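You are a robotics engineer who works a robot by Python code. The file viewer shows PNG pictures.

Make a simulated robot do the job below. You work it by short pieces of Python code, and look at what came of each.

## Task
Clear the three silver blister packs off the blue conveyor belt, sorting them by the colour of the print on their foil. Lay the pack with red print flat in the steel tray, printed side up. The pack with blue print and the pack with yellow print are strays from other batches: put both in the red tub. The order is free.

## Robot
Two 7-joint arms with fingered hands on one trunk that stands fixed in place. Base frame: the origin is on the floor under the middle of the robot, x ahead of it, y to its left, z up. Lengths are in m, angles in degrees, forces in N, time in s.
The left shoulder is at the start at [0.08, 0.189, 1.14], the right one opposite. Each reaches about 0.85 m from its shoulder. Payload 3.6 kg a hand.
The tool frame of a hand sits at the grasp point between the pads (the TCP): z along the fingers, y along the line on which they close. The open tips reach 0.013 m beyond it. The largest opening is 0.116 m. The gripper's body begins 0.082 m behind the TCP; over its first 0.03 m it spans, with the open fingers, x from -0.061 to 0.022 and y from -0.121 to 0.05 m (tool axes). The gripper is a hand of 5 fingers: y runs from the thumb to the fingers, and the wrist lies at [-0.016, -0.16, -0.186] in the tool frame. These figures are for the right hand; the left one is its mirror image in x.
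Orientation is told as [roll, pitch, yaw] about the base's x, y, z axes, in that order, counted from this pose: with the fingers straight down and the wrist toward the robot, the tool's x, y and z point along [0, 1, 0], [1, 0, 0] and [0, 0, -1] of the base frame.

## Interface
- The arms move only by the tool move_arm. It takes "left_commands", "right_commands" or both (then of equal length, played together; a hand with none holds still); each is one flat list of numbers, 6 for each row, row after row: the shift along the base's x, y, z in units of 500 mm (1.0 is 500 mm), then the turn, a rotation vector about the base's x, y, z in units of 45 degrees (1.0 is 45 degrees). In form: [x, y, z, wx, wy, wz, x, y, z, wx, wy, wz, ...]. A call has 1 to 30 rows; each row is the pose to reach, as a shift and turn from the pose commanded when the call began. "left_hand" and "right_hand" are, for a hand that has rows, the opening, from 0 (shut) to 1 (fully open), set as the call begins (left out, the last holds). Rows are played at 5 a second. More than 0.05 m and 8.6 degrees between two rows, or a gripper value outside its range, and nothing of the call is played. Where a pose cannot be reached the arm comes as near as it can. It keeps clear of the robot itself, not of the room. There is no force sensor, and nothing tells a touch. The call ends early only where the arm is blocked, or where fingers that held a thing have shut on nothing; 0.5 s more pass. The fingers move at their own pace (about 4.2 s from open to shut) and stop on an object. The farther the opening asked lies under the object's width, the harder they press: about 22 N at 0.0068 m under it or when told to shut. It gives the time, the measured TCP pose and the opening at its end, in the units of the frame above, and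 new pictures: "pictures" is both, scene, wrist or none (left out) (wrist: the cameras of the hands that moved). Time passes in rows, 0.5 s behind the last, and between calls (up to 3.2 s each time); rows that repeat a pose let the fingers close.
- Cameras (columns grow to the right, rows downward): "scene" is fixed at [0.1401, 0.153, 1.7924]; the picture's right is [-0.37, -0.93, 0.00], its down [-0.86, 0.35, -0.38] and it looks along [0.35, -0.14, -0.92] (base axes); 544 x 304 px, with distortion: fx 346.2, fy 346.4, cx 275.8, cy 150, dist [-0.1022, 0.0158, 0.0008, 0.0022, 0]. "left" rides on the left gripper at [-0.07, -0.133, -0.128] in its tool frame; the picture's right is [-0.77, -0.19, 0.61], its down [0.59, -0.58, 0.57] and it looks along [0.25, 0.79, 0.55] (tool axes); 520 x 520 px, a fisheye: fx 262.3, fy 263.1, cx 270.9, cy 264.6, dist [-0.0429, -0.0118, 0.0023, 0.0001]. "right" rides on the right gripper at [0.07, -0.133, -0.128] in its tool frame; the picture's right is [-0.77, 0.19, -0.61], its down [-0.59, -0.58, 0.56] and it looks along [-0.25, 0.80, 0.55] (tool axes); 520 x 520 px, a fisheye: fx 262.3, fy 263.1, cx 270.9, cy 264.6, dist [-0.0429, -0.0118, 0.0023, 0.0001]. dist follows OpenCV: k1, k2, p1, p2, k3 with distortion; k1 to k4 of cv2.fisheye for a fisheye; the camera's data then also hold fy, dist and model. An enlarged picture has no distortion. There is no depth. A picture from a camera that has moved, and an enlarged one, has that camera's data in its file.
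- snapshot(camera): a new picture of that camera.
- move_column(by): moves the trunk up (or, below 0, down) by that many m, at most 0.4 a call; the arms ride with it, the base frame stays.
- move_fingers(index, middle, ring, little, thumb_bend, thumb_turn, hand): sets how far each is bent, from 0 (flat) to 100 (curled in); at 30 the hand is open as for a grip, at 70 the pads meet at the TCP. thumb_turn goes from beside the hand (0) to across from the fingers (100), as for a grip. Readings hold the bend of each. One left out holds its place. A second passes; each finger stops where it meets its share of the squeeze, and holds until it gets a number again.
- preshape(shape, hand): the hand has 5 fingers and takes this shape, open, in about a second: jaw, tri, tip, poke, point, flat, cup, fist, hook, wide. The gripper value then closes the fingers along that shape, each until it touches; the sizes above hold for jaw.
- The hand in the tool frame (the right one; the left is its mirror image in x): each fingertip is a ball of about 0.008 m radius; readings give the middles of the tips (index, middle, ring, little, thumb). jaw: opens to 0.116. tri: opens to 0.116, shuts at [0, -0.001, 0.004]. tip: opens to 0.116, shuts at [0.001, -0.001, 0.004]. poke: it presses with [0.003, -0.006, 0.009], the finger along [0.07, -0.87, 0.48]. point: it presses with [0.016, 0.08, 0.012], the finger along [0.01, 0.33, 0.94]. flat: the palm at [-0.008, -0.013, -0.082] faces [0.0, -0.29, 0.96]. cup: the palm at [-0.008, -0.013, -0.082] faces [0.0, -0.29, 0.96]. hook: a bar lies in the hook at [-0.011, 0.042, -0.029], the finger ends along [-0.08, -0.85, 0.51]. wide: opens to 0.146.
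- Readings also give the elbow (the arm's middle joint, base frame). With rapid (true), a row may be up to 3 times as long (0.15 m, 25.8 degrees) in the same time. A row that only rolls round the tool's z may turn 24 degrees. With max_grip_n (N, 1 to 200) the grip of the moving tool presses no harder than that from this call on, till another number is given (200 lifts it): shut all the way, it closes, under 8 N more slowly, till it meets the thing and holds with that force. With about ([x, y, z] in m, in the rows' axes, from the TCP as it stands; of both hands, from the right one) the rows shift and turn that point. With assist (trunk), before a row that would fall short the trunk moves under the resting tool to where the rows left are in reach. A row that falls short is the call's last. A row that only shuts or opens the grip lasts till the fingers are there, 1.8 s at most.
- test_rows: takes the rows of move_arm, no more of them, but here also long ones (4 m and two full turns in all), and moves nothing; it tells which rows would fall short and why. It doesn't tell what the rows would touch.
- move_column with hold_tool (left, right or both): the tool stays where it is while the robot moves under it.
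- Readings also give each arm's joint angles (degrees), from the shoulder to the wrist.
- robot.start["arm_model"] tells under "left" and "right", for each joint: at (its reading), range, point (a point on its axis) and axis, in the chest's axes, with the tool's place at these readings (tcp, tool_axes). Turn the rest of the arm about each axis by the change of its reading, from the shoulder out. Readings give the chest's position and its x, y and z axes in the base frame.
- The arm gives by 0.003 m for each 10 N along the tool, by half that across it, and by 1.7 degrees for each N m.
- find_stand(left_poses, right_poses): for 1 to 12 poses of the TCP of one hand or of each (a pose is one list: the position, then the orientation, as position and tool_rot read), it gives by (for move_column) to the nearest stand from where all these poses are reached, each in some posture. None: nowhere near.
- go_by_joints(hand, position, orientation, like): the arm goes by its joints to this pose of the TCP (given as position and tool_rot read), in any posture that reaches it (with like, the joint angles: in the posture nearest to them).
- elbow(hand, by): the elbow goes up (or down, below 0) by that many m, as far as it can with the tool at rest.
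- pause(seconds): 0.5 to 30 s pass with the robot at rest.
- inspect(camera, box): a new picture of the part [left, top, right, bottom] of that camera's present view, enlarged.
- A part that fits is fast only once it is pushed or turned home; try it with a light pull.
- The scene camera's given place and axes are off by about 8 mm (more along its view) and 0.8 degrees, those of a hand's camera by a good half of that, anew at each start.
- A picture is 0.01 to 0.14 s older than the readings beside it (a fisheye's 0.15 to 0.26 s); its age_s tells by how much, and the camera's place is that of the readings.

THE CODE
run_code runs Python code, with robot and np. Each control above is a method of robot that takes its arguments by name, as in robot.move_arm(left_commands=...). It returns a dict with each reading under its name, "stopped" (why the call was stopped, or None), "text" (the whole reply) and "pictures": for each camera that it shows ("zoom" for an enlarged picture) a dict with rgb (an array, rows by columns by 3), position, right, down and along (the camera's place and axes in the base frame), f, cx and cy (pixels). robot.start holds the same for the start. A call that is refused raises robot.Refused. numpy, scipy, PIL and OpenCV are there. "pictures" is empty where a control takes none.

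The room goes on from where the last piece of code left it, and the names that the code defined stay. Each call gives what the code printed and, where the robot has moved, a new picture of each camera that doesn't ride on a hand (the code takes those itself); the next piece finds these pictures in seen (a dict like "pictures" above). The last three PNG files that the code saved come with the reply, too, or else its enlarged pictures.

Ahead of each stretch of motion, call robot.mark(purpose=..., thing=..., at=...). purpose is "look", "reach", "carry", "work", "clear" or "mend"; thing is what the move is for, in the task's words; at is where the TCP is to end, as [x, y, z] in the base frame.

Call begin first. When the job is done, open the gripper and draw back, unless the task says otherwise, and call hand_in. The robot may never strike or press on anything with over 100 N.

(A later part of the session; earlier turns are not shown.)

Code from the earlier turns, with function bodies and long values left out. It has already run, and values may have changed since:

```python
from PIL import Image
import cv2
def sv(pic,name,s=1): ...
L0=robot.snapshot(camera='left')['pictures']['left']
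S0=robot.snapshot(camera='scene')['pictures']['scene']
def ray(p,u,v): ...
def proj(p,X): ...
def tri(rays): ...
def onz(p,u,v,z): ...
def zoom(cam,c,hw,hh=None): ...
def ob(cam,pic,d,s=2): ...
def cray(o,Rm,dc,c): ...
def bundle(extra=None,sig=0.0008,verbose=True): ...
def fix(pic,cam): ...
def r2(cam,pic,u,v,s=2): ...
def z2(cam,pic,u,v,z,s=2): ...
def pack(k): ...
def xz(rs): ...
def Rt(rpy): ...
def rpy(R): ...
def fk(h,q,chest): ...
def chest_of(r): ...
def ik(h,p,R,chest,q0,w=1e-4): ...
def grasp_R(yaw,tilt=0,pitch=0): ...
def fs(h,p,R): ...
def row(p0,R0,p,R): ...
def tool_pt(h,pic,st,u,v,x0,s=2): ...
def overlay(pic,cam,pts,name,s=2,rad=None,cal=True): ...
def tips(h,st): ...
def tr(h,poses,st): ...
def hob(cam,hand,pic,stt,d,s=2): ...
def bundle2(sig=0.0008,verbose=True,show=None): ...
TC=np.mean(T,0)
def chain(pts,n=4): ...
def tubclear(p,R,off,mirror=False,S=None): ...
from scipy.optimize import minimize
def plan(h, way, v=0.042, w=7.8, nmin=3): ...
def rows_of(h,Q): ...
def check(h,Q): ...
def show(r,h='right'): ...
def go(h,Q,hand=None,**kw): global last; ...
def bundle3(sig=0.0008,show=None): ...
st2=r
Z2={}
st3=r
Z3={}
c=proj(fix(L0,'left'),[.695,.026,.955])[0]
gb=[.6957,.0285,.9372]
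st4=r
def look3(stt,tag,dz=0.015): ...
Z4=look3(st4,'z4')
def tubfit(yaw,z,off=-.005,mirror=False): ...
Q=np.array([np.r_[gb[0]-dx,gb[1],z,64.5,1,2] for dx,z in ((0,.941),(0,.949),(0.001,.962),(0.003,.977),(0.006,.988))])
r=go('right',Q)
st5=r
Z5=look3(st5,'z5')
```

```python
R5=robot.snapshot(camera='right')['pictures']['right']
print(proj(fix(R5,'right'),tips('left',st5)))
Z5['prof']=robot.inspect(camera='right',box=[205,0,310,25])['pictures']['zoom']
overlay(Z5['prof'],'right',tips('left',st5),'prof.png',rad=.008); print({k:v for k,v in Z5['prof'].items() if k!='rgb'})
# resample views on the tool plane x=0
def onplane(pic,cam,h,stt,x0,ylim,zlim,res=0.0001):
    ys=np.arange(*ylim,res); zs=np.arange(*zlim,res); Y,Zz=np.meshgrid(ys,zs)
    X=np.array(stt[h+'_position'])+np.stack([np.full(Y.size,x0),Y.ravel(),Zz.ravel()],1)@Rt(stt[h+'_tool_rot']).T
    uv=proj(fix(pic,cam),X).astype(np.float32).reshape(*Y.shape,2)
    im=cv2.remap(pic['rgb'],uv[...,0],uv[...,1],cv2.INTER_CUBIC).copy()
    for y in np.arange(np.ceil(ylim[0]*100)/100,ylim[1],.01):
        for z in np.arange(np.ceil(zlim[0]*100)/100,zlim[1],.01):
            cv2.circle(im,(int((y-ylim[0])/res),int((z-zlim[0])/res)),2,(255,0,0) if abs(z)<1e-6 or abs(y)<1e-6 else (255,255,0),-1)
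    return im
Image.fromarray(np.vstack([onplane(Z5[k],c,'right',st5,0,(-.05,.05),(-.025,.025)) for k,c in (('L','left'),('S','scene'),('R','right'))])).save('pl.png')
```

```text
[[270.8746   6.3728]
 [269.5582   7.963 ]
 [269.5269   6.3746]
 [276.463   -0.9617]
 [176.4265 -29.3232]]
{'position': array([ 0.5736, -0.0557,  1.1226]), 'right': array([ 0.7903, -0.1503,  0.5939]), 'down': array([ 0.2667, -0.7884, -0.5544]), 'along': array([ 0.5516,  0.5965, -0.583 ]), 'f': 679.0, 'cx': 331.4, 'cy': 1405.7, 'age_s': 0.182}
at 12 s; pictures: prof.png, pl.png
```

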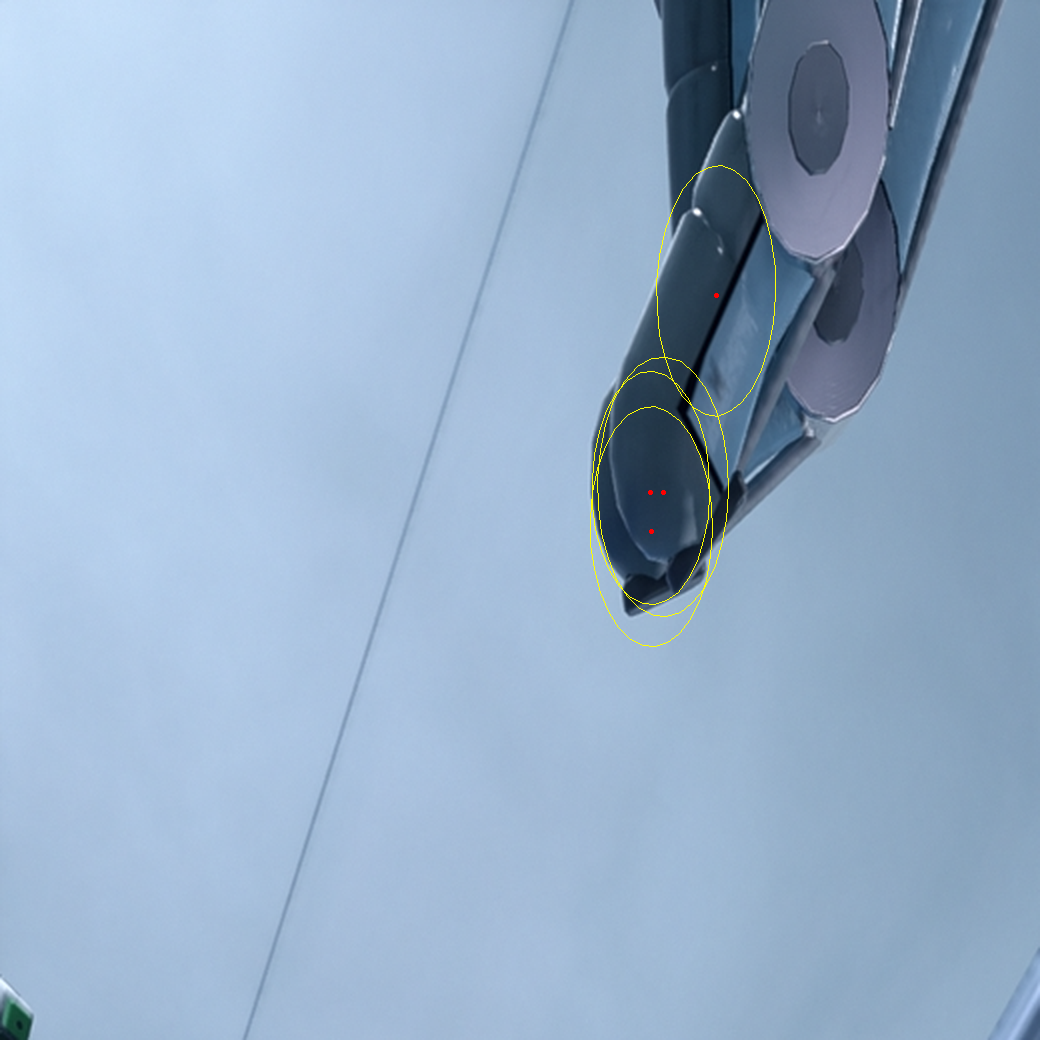

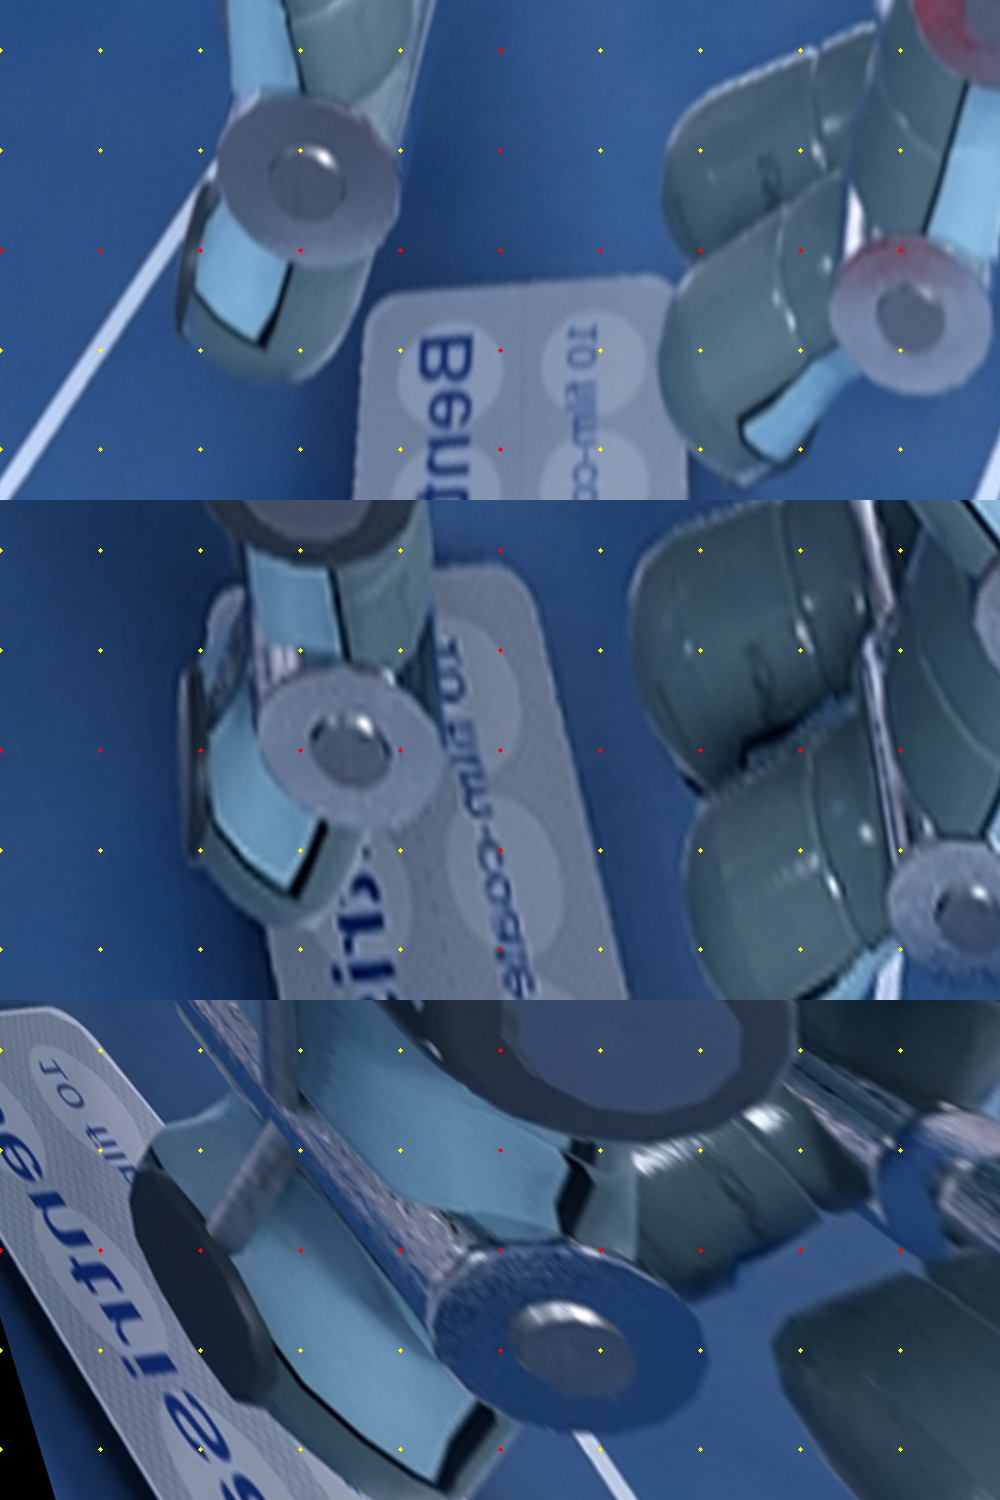

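```python
Image.fromarray(onplane(Z5['prof'],'right','left',st5,-0.009,(.04,.095),(-.03,.022),res=0.00006)).save('pl.png')
def crop(Z,box,s=2): return np.array(Image.fromarray(Z['rgb']).crop(box).resize(((box[2]-box[0])*s,(box[3]-box[1])*s),Image.LANCZOS))
Image.fromarray(np.hstack([crop(Z['R'],(250,20,440,480)) for Z in (Z2,Z3,Z4,Z5)])).save('cmp.png')
Image.fromarray(np.vstack([onplane(Z['L'],'left','right',s_,0.0,(-.05,.06),(-.015,.027)) for Z,s_ in ((Z2,st2),(Z3,st3),(Z4,st4))])).save('pl2.png')
print(Z5['R']['f'])
for n,o in dict(D=[('right','R',281,458),('left','L',442,1007),('scene','S',480,603)],C=[('right','R',137,697),('left','L',699,940),('scene','S',630,615)],A=[('right','R',806,822),('left','L',343,696),('scene','S',532,308)]).items():
    X,e=tri([r2(c,Z5[k],u,v) for c,k,u,v in o]); print(n,X,np.round(e,4))
for n,o in dict(D=[('right','R',445,223),('left','L',408,836),('scene','S',468,495)],C=[('right','R',307,466),('left','L',667,766),('scene','S',619,505)],A=[('right','R',1032,637),('left','L',292,523)]).items():
    X,e=tri([r2(c,Z4[k],u,v) for c,k,u,v in o]); print(4,n,X,np.round(e,4))
```

```text
930.7
D [0.6694 0.0603 0.9349] [0.0003 0.0005 0.0001]
C [0.6522 0.0287 0.9362] [0.0001 0.0001 0.0001]
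A [0.7417 0.0211 0.9366] [0.001  0.0005 0.0006]
4 D [0.6709 0.0626 0.9341] [0.0001 0.0006 0.0006]
4 C [0.6542 0.0308 0.9353] [0.0001 0.0003 0.0004]
4 A [0.7442 0.0255 0.9357] [0.0008 0.0008]
at 12 s; pictures: pl.png, cmp.png, pl2.png
```

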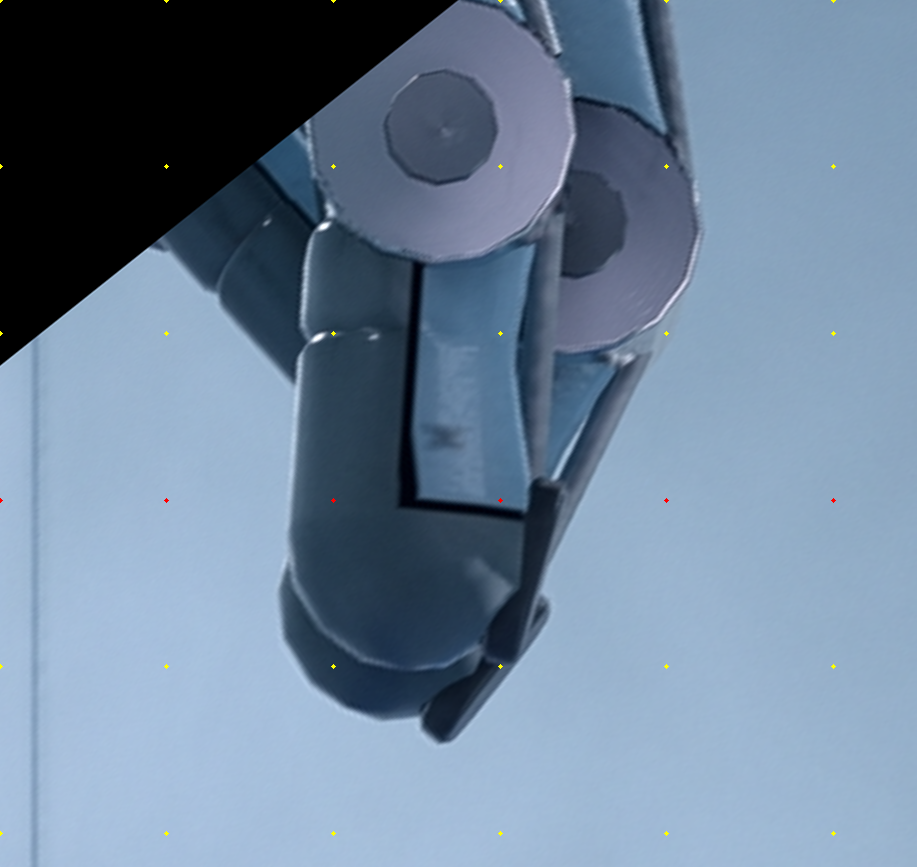

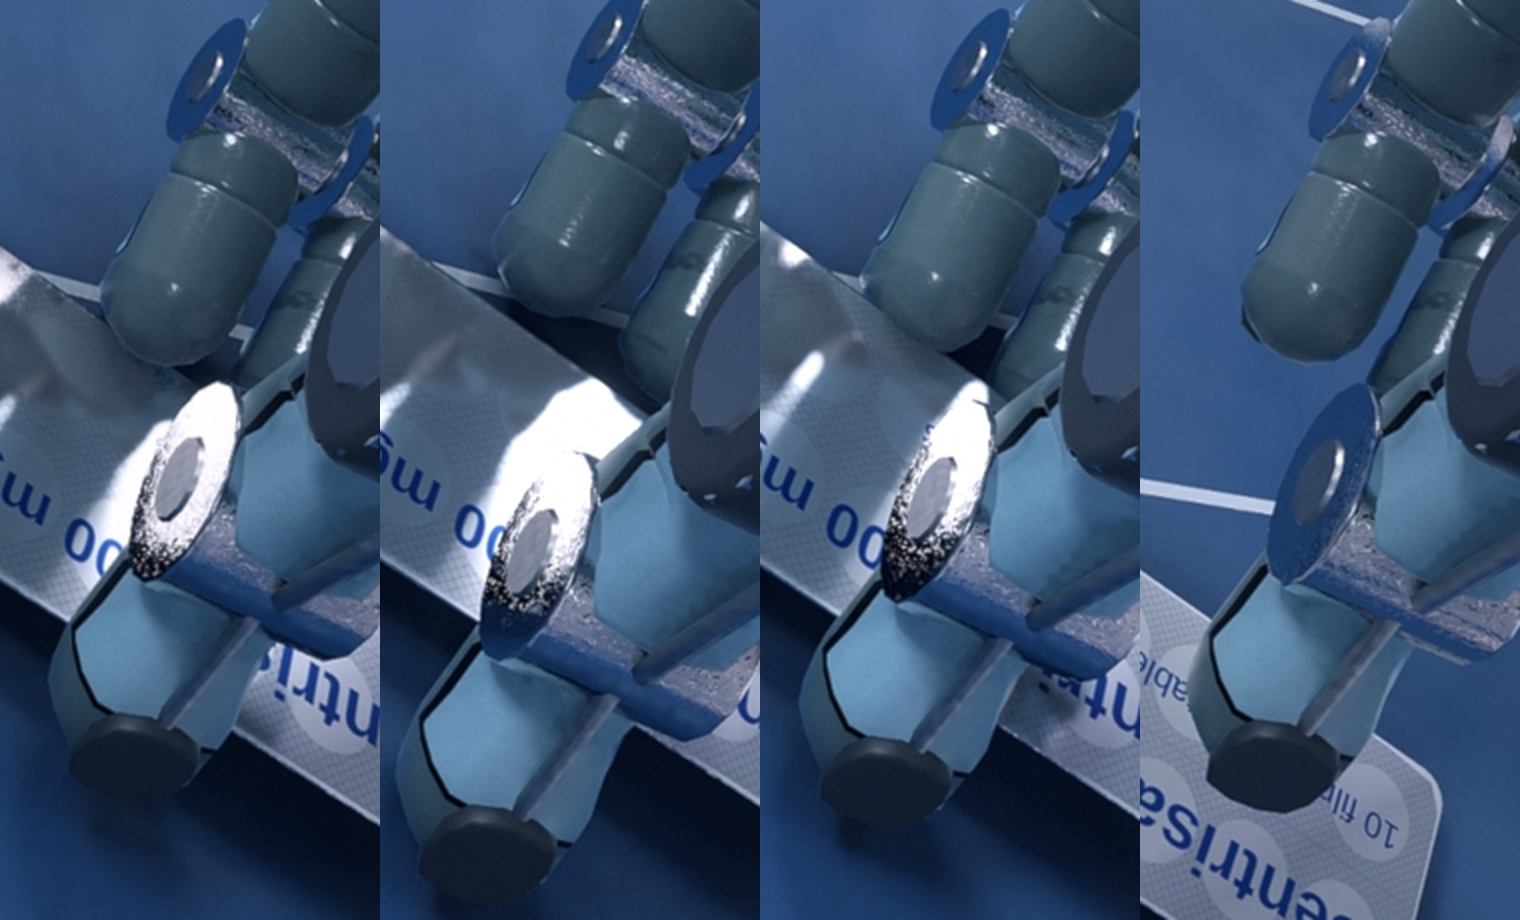

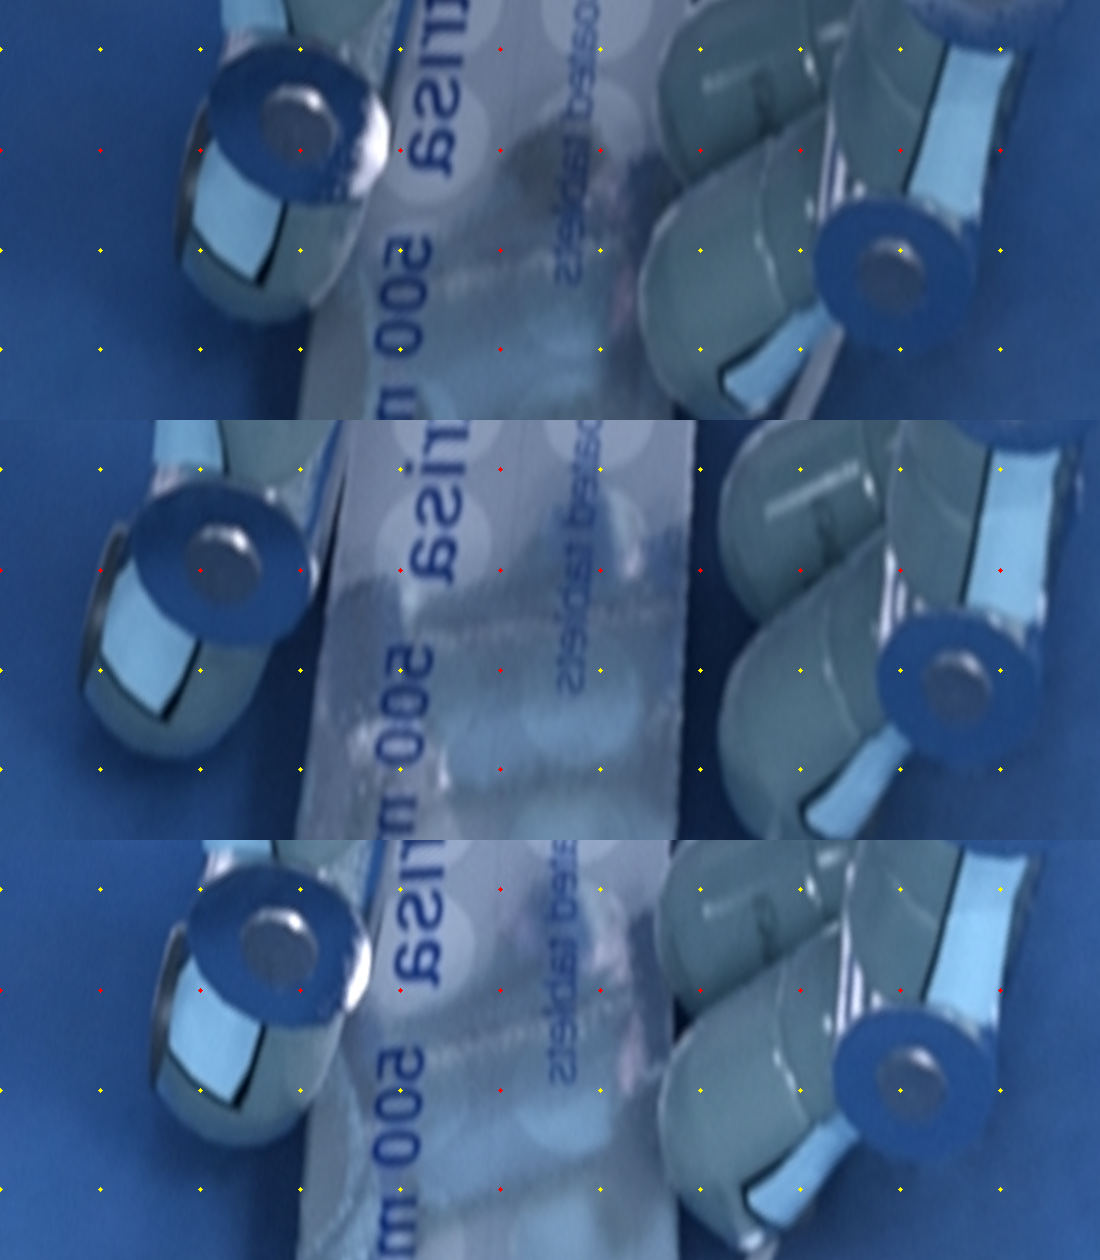

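```python
ZF=.9329
D_,C_,A_=[z2('scene',Z5['S'],u,v,ZF) for u,v in ((480,603),(630,615),(532,308))]
cb=(A_+C_)/2; ab=np.degrees(np.arctan2(*(A_-D_)[1::-1])); print(D_,C_,A_,cb,ab)
def fixL(pic):
    q=dict(pic)
    for k in ('position','right','down','along'): q[k]=L0[k]
    return q
D_,C_,A_,B_=[z2('left',fixL(Z5['L']),u,v,ZF) for u,v in ((442,1007),(699,940),(343,696),(564,626))]
print(D_,C_,A_,B_,(A_+C_+B_+D_)/4,np.degrees(np.arctan2(*(A_+B_-C_-D_)[1::-1])))
robot.mark(purpose='mend',thing='blister pack with blue print',at=[.689,.013,.938])
r=robot.move_fingers(index=43,middle=43,thumb_bend=67,hand='right'); show(r); st6=r
Z6=look3(st6,'z6')
```

```text
[0.6705 0.0601 0.9329] [0.6542 0.0282 0.9329] [0.7451 0.0207 0.9329] [0.6997 0.0245 0.9329] -27.841882527894292
[0.6704 0.0607 0.9329] [0.6537 0.0286 0.9329] [0.7444 0.0203 0.9329] [ 0.727  -0.0109  0.9329] [0.6989 0.0247 0.9329] -28.471859994694697
stopped None
t 13.1
right_position [0.6899, 0.0297, 0.9881]
right_tool_rot [0.7, 2.0, 64.5]
right_opening 0.046
right_bend [50.0, 50.0, 95.0, 96.0, 57.0, 100.0]
right_fingertips [[0.008, 0.0374, 0.0059], [-0.0096, 0.0369, 0.005], [-0.0254, -0.0274, -0.0508], [-0.0366, -0.0292, -0.0597], [0.0004, -0.0241, 0.0052]]
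right_joint angles [80.8, 25.5, -27.2, 52.8, 77.0, -74.4, -34.2]
right_elbow [0.387, -0.2238, 1.0855]
chest position [0.0414, 0.0007, 1.1332]
tcp by cam [0.6906 0.0315 0.9886]
[[0.6986 0.0667 0.981 ]
 [0.7143 0.0587 0.9817]
 [0.679  0.008  0.9837]]
at 13 s; pictures: scene, z6_R.png, z6_L.png, z6_S.png
```

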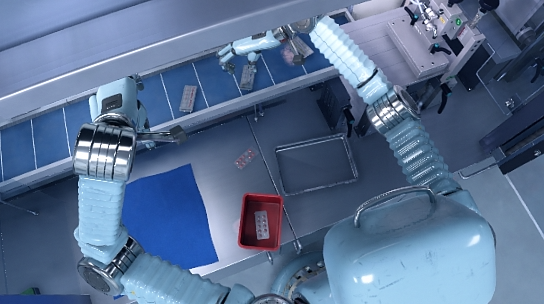

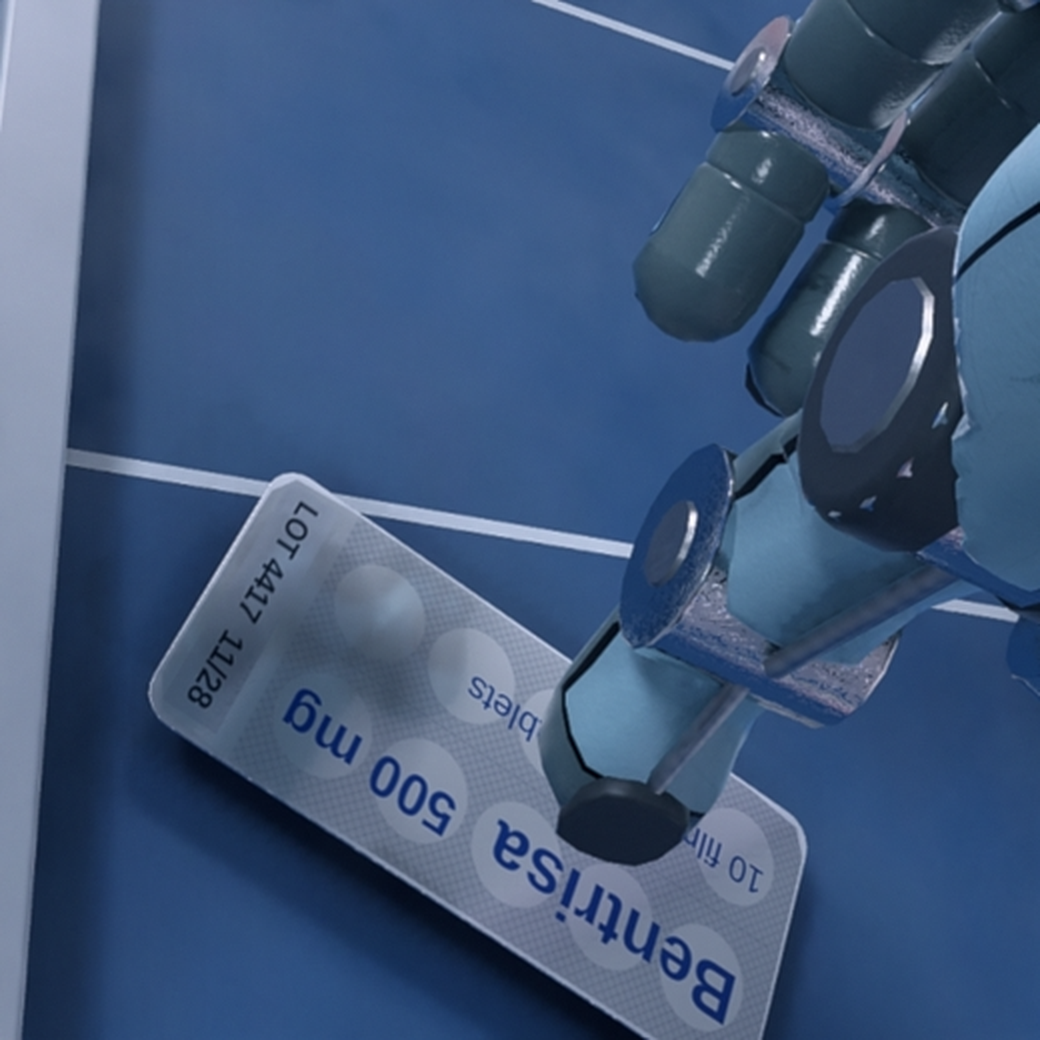

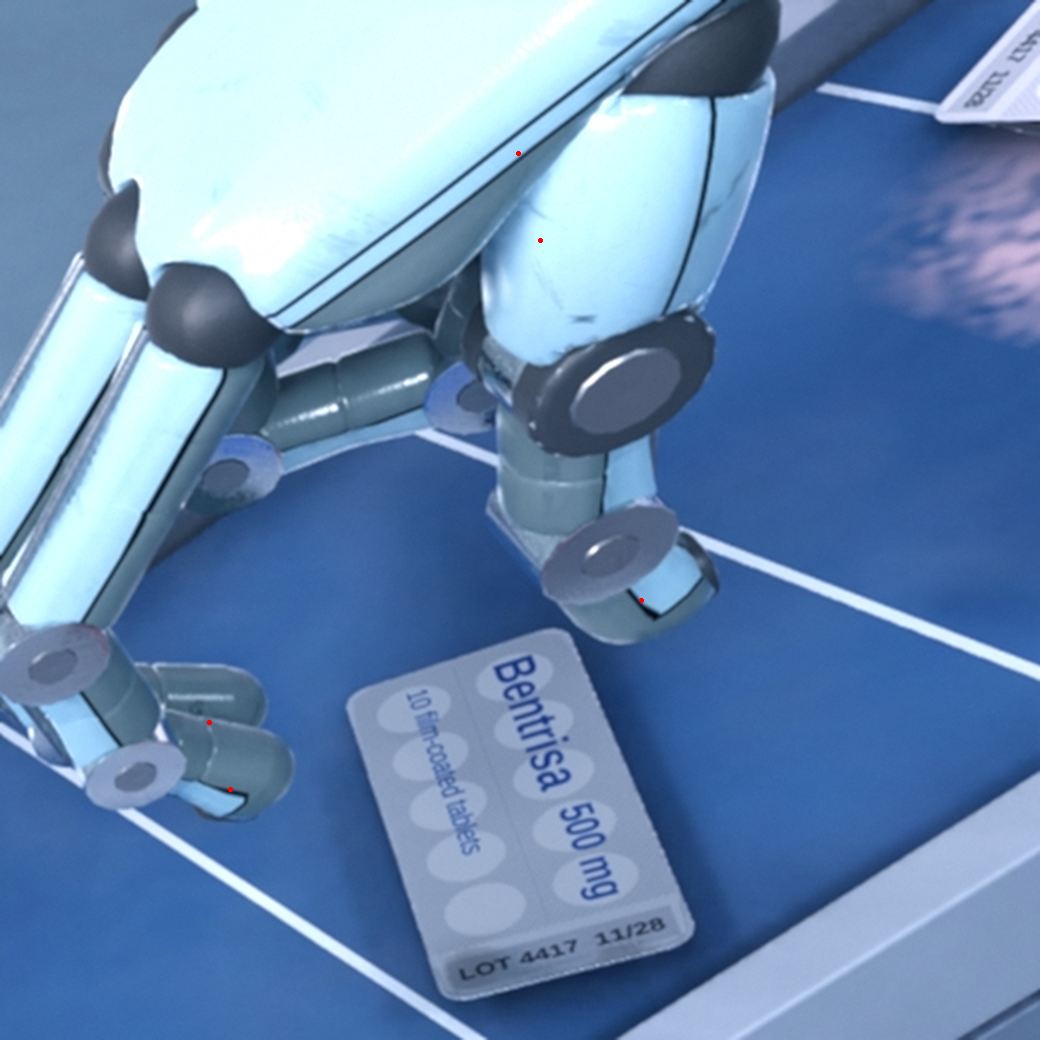

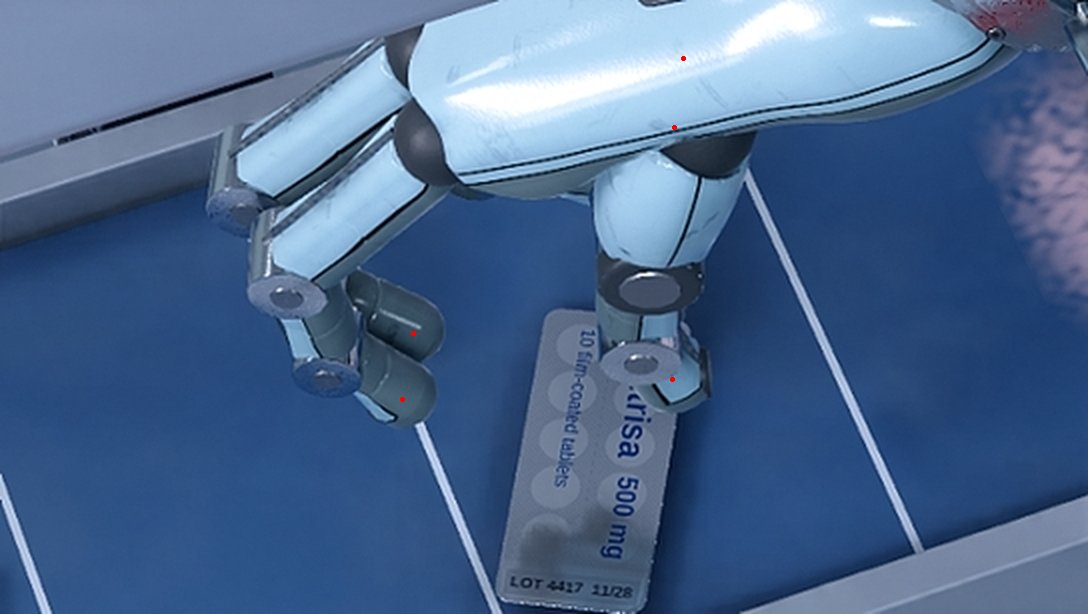

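```python
print(st6['text'])
Z6=look3(st6,'z6')
print(robot.test_rows(right_commands=[0,0,0,0,0,0]))
```

```text
t: 13.1
left_position: [0.5279, 0.2819, 1.1864]
left_tool_rot: [0.0, 0.0, 0.0]
left_opening: 0.1155
left_shape: jaw
left_bend: [30.0, 30.0, 30.0, 30.0, 30.0, 98.0]
left_fingertips: [[-0.0087, 0.0657, 0.0054], [0.0099, 0.0669, 0.0049], [0.0279, 0.0661, -0.0005], [0.0441, 0.0658, -0.0198], [0.0002, -0.0668, 0.0037]]
left_joint angles: [67.2, 63.3, 4.4, 111.5, 61.9, -115.0, 33.0]
left_elbow: [0.2896, 0.4204, 1.1238]
right_position: [0.6899, 0.0297, 0.9881]
right_tool_rot: [0.7, 2.0, 64.5]
right_opening: 0.046
right_shape: fingers
right_bend: [50.0, 50.0, 95.0, 96.0, 57.0, 100.0]
right_fingertips: [[0.008, 0.0374, 0.0059], [-0.0096, 0.0369, 0.005], [-0.0254, -0.0274, -0.0508], [-0.0366, -0.0292, -0.0597], [0.0004, -0.0241, 0.0052]]
right_joint angles: [80.8, 25.5, -27.2, 52.8, 77.0, -74.4, -34.2]
right_elbow: [0.387, -0.2238, 1.0855]
trunk travel left (down, up): [-0.326, 0.436]
chest position: [0.0414, 0.0007, 1.1332]
chest axes: [[0.9906, 0.0, -0.1366], [-0.0001, 1.0, -0.0002], [0.1366, 0.0002, 0.9906]]
tcp by cam [0.6906 0.0315 0.9886]
[[0.6986 0.0667 0.981 ]
 [0.7143 0.0587 0.9817]
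 [0.679  0.008  0.9837]]
{'stopped': None, 'text': 'every row is in reach\nright fingertips at the last pose, as now bent (base frame): [[0.699, 0.066, 0.983], [0.715, 0.058, 0.983], [0.703, -0.004, 1.041], [0.713, -0.011, 1.05], [0.68, 0.008, 0.985]]', 'every row is in reach': '', 'right fingertips at the last pose, as now bent (base frame)': [[0.699, 0.066, 0.983], [0.715, 0.058, 0.983], [0.703, -0.004, 1.041], [0.713, -0.011, 1.05], [0.68, 0.008, 0.985]], 'pictures': {}}
at 13 s; pictures: scene, z6_R.png, z6_L.png, z6_S.png
```

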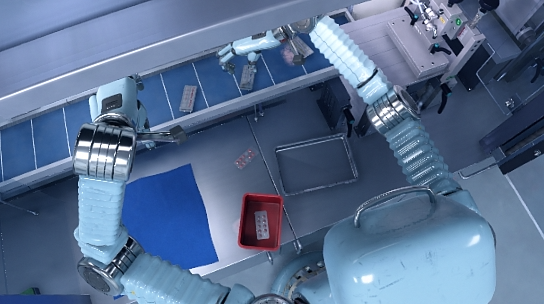

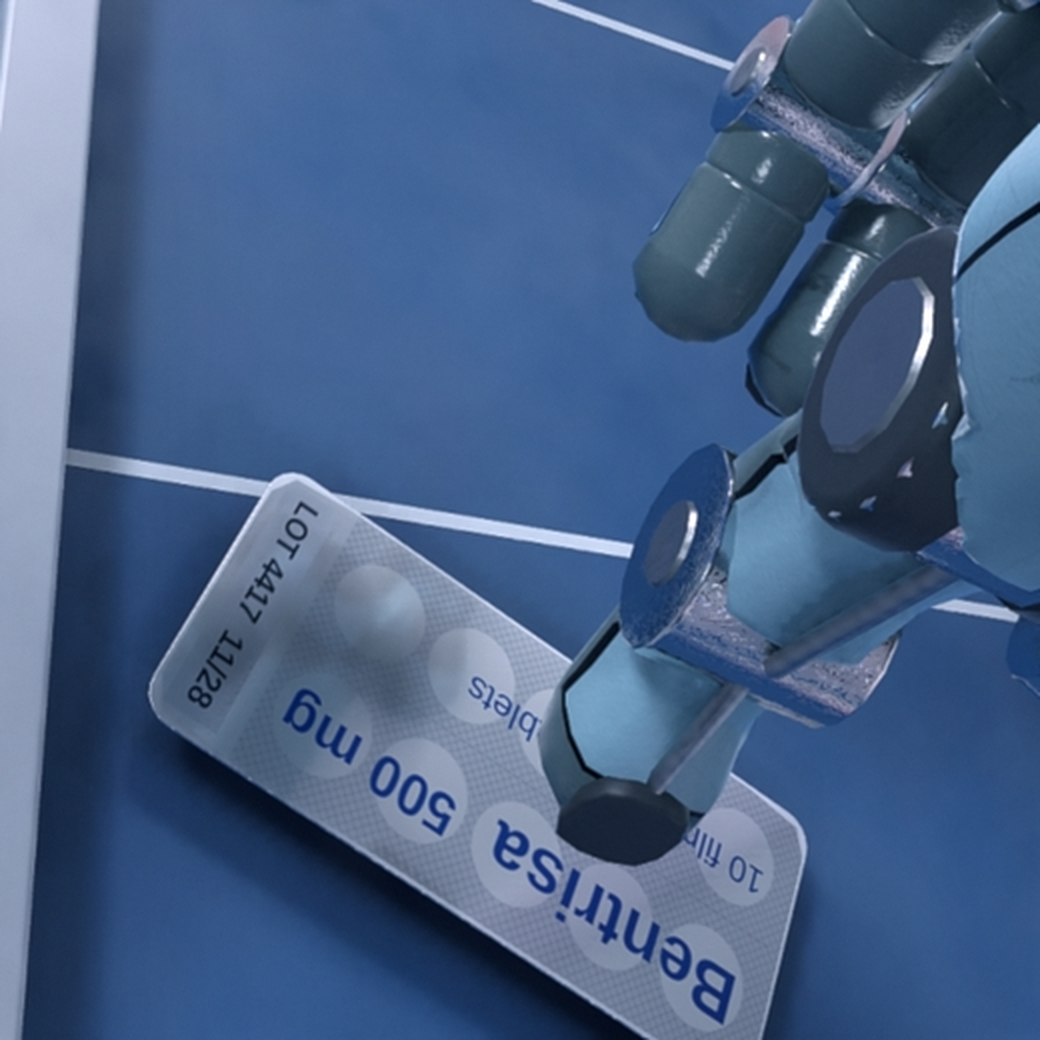

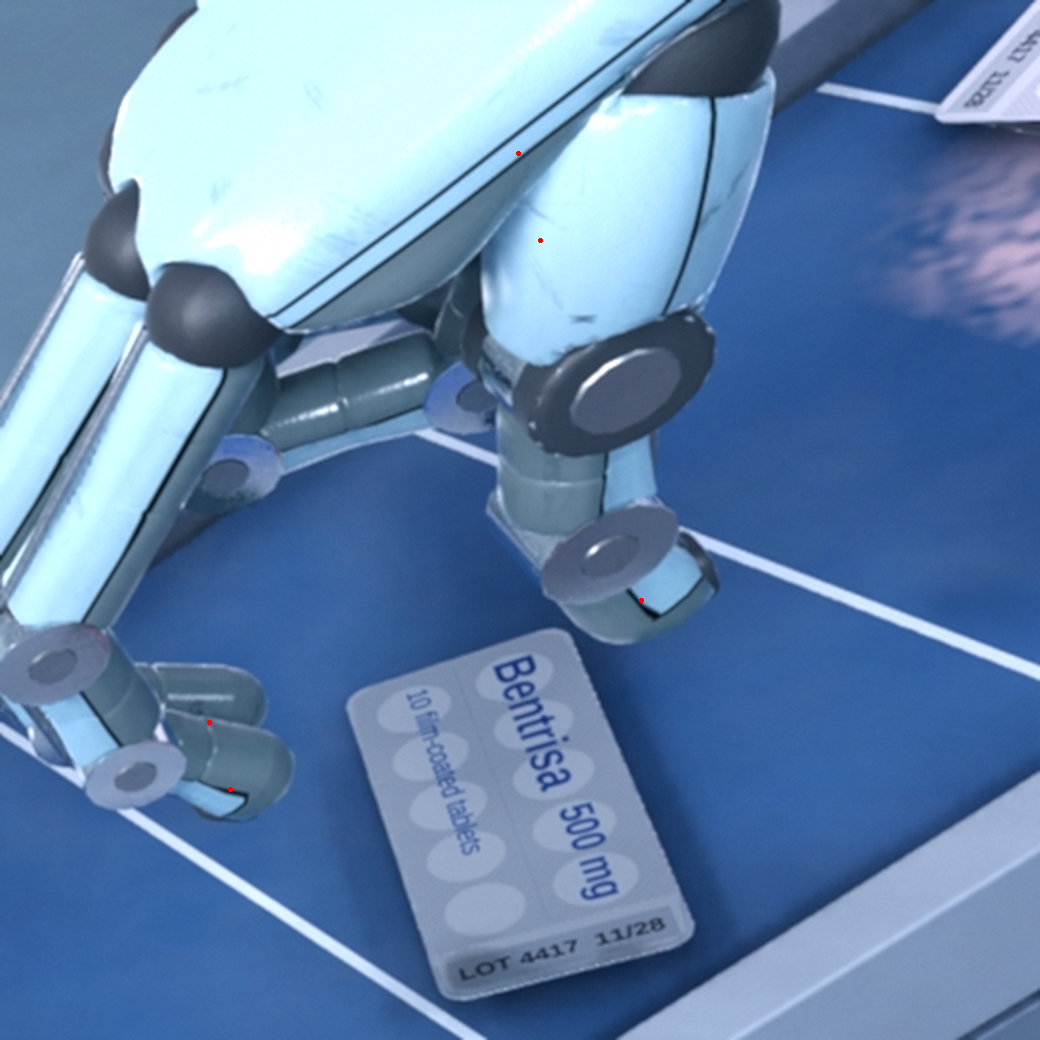

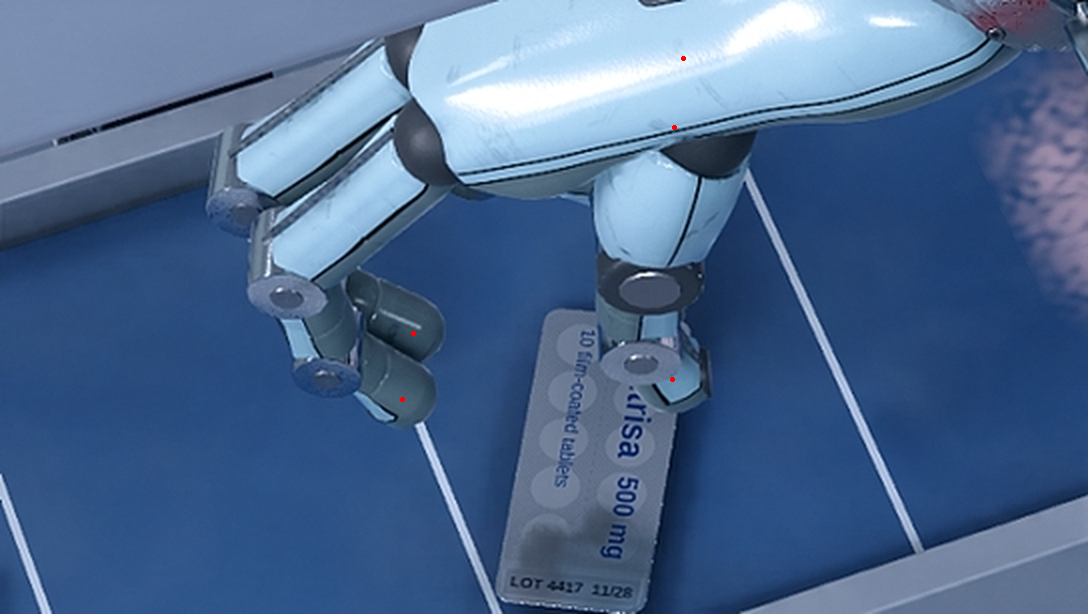

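```python
gb=[.6866,.0112,.936]
r=go('right',plan('right',[([gb[0],gb[1],.953],(61.8,1,-1.7))],nmin=5)); st7=r
Z7=look3(st7,'z7')
```

```text
stopped None
t 14.6
right_position [0.6874, 0.013, 0.9544]
right_tool_rot [1.0, -1.6, 61.7]
right_opening 0.0561
right_bend [43.0, 43.0, 95.0, 96.0, 57.0, 100.0]
right_fingertips [[0.009, 0.0475, 0.0038], [-0.0103, 0.047, 0.0039], [-0.0254, -0.0274, -0.0508], [-0.0366, -0.0292, -0.0597], [0.0004, -0.0241, 0.0052]]
right_joint angles [72.1, 27.9, -25.5, 61.1, 76.1, -69.7, -32.7]
right_elbow [0.3736, -0.253, 1.0497]
chest position [0.0415, 0.0007, 1.1332]
["right joints allow a turn about the tool's z of: [110.0, -10.0]"]
tcp by cam [0.6879 0.0139 0.9543]
[[ 0.702   0.0592  0.9521]
 [ 0.7187  0.0496  0.9516]
 [ 0.6756 -0.0079  0.9485]]
at 15 s; pictures: scene, z7_R.png, z7_L.png, z7_S.png
```

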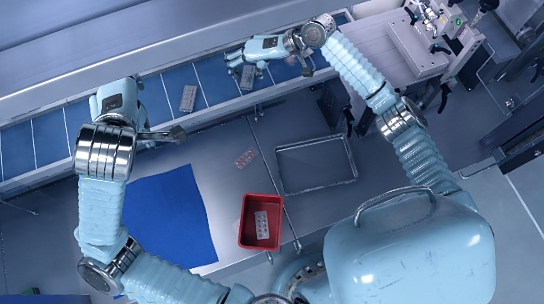

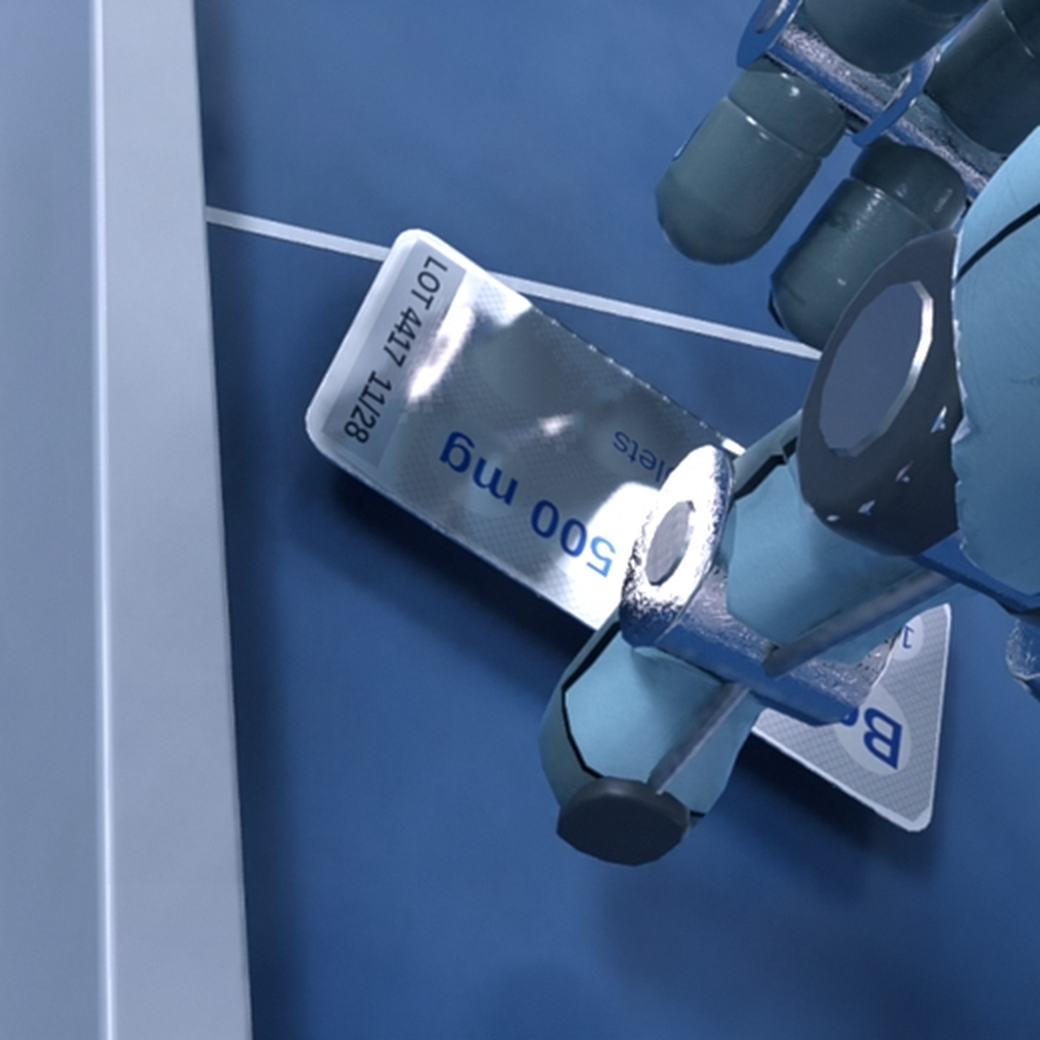

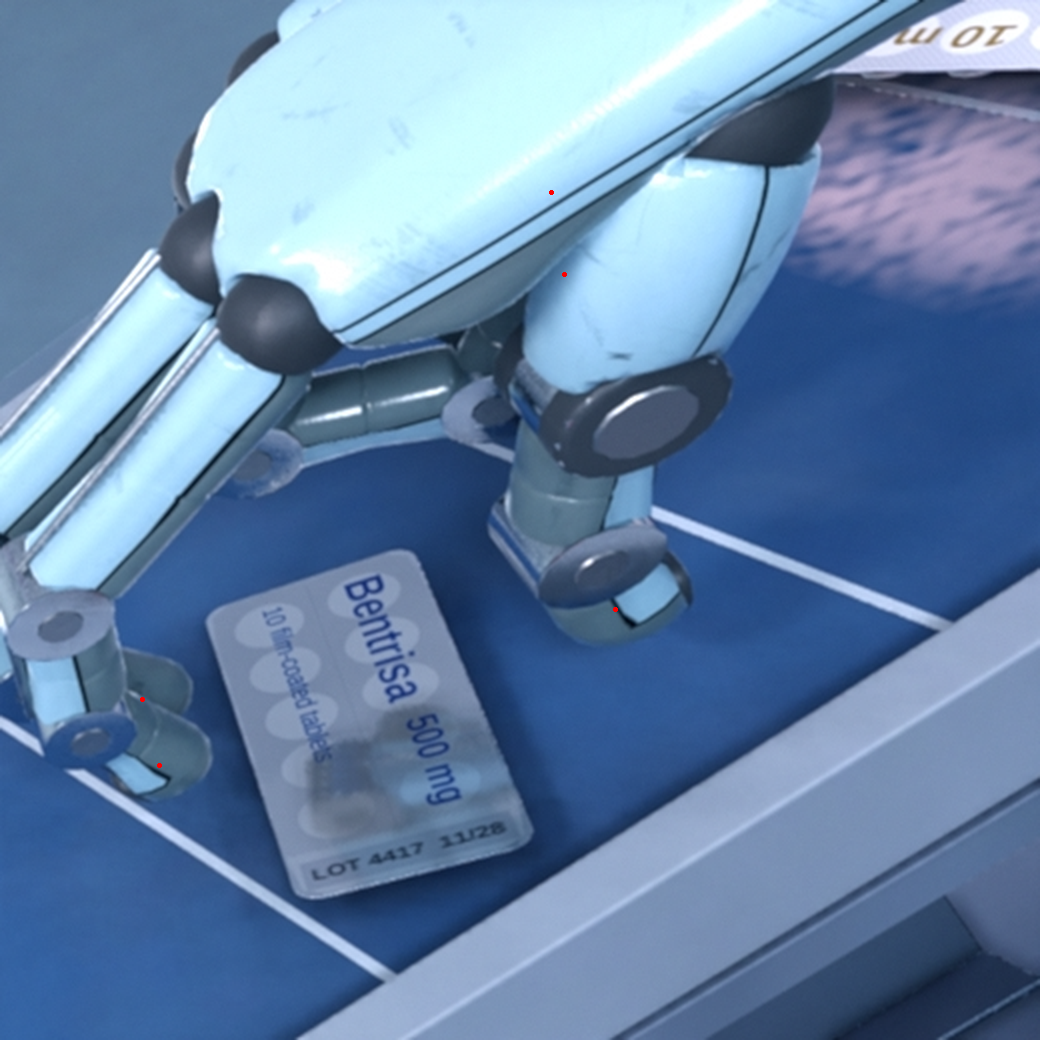

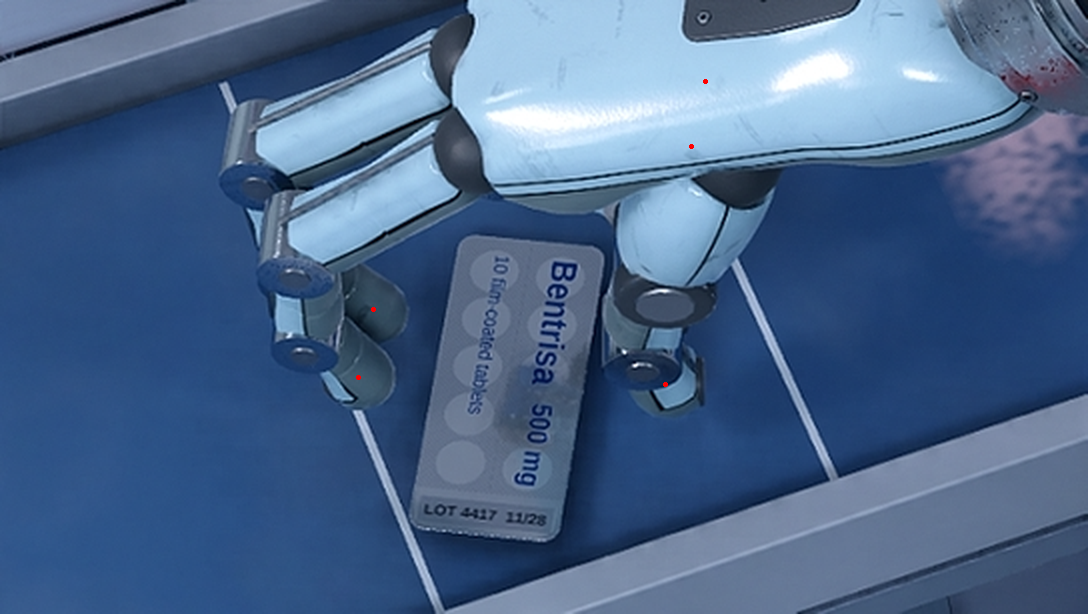

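```python
r=robot.move_fingers(thumb_bend=67,hand='right'); show(r); st8=r
Z8=look3(st8,'z8')
Image.fromarray(np.vstack([onplane(Z8[k],c,'right',st8,0,(-.04,.07),(-.03,.025)) for k,c in (('L','left'),('S','scene'))])).save('pl.png')
```

```text
stopped None
t 15.4
right_position [0.6871, 0.0131, 0.9542]
right_tool_rot [1.0, -1.5, 61.7]
right_opening 0.0561
right_bend [43.0, 43.0, 95.0, 96.0, 57.0, 100.0]
right_fingertips [[0.009, 0.0475, 0.0038], [-0.0103, 0.047, 0.0039], [-0.0254, -0.0274, -0.0508], [-0.0366, -0.0292, -0.0597], [0.0004, -0.0241, 0.0052]]
right_joint angles [72.2, 27.9, -25.5, 61.1, 76.1, -69.8, -32.7]
right_elbow [0.3745, -0.2536, 1.0481]
chest position [0.0414, 0.0007, 1.1332]
tcp by cam [0.6877 0.0138 0.954 ]
[[ 0.7017  0.0593  0.9518]
 [ 0.7184  0.0497  0.9514]
 [ 0.6753 -0.0078  0.9484]]
at 15 s; pictures: scene, z8_L.png, z8_S.png, pl.png
```

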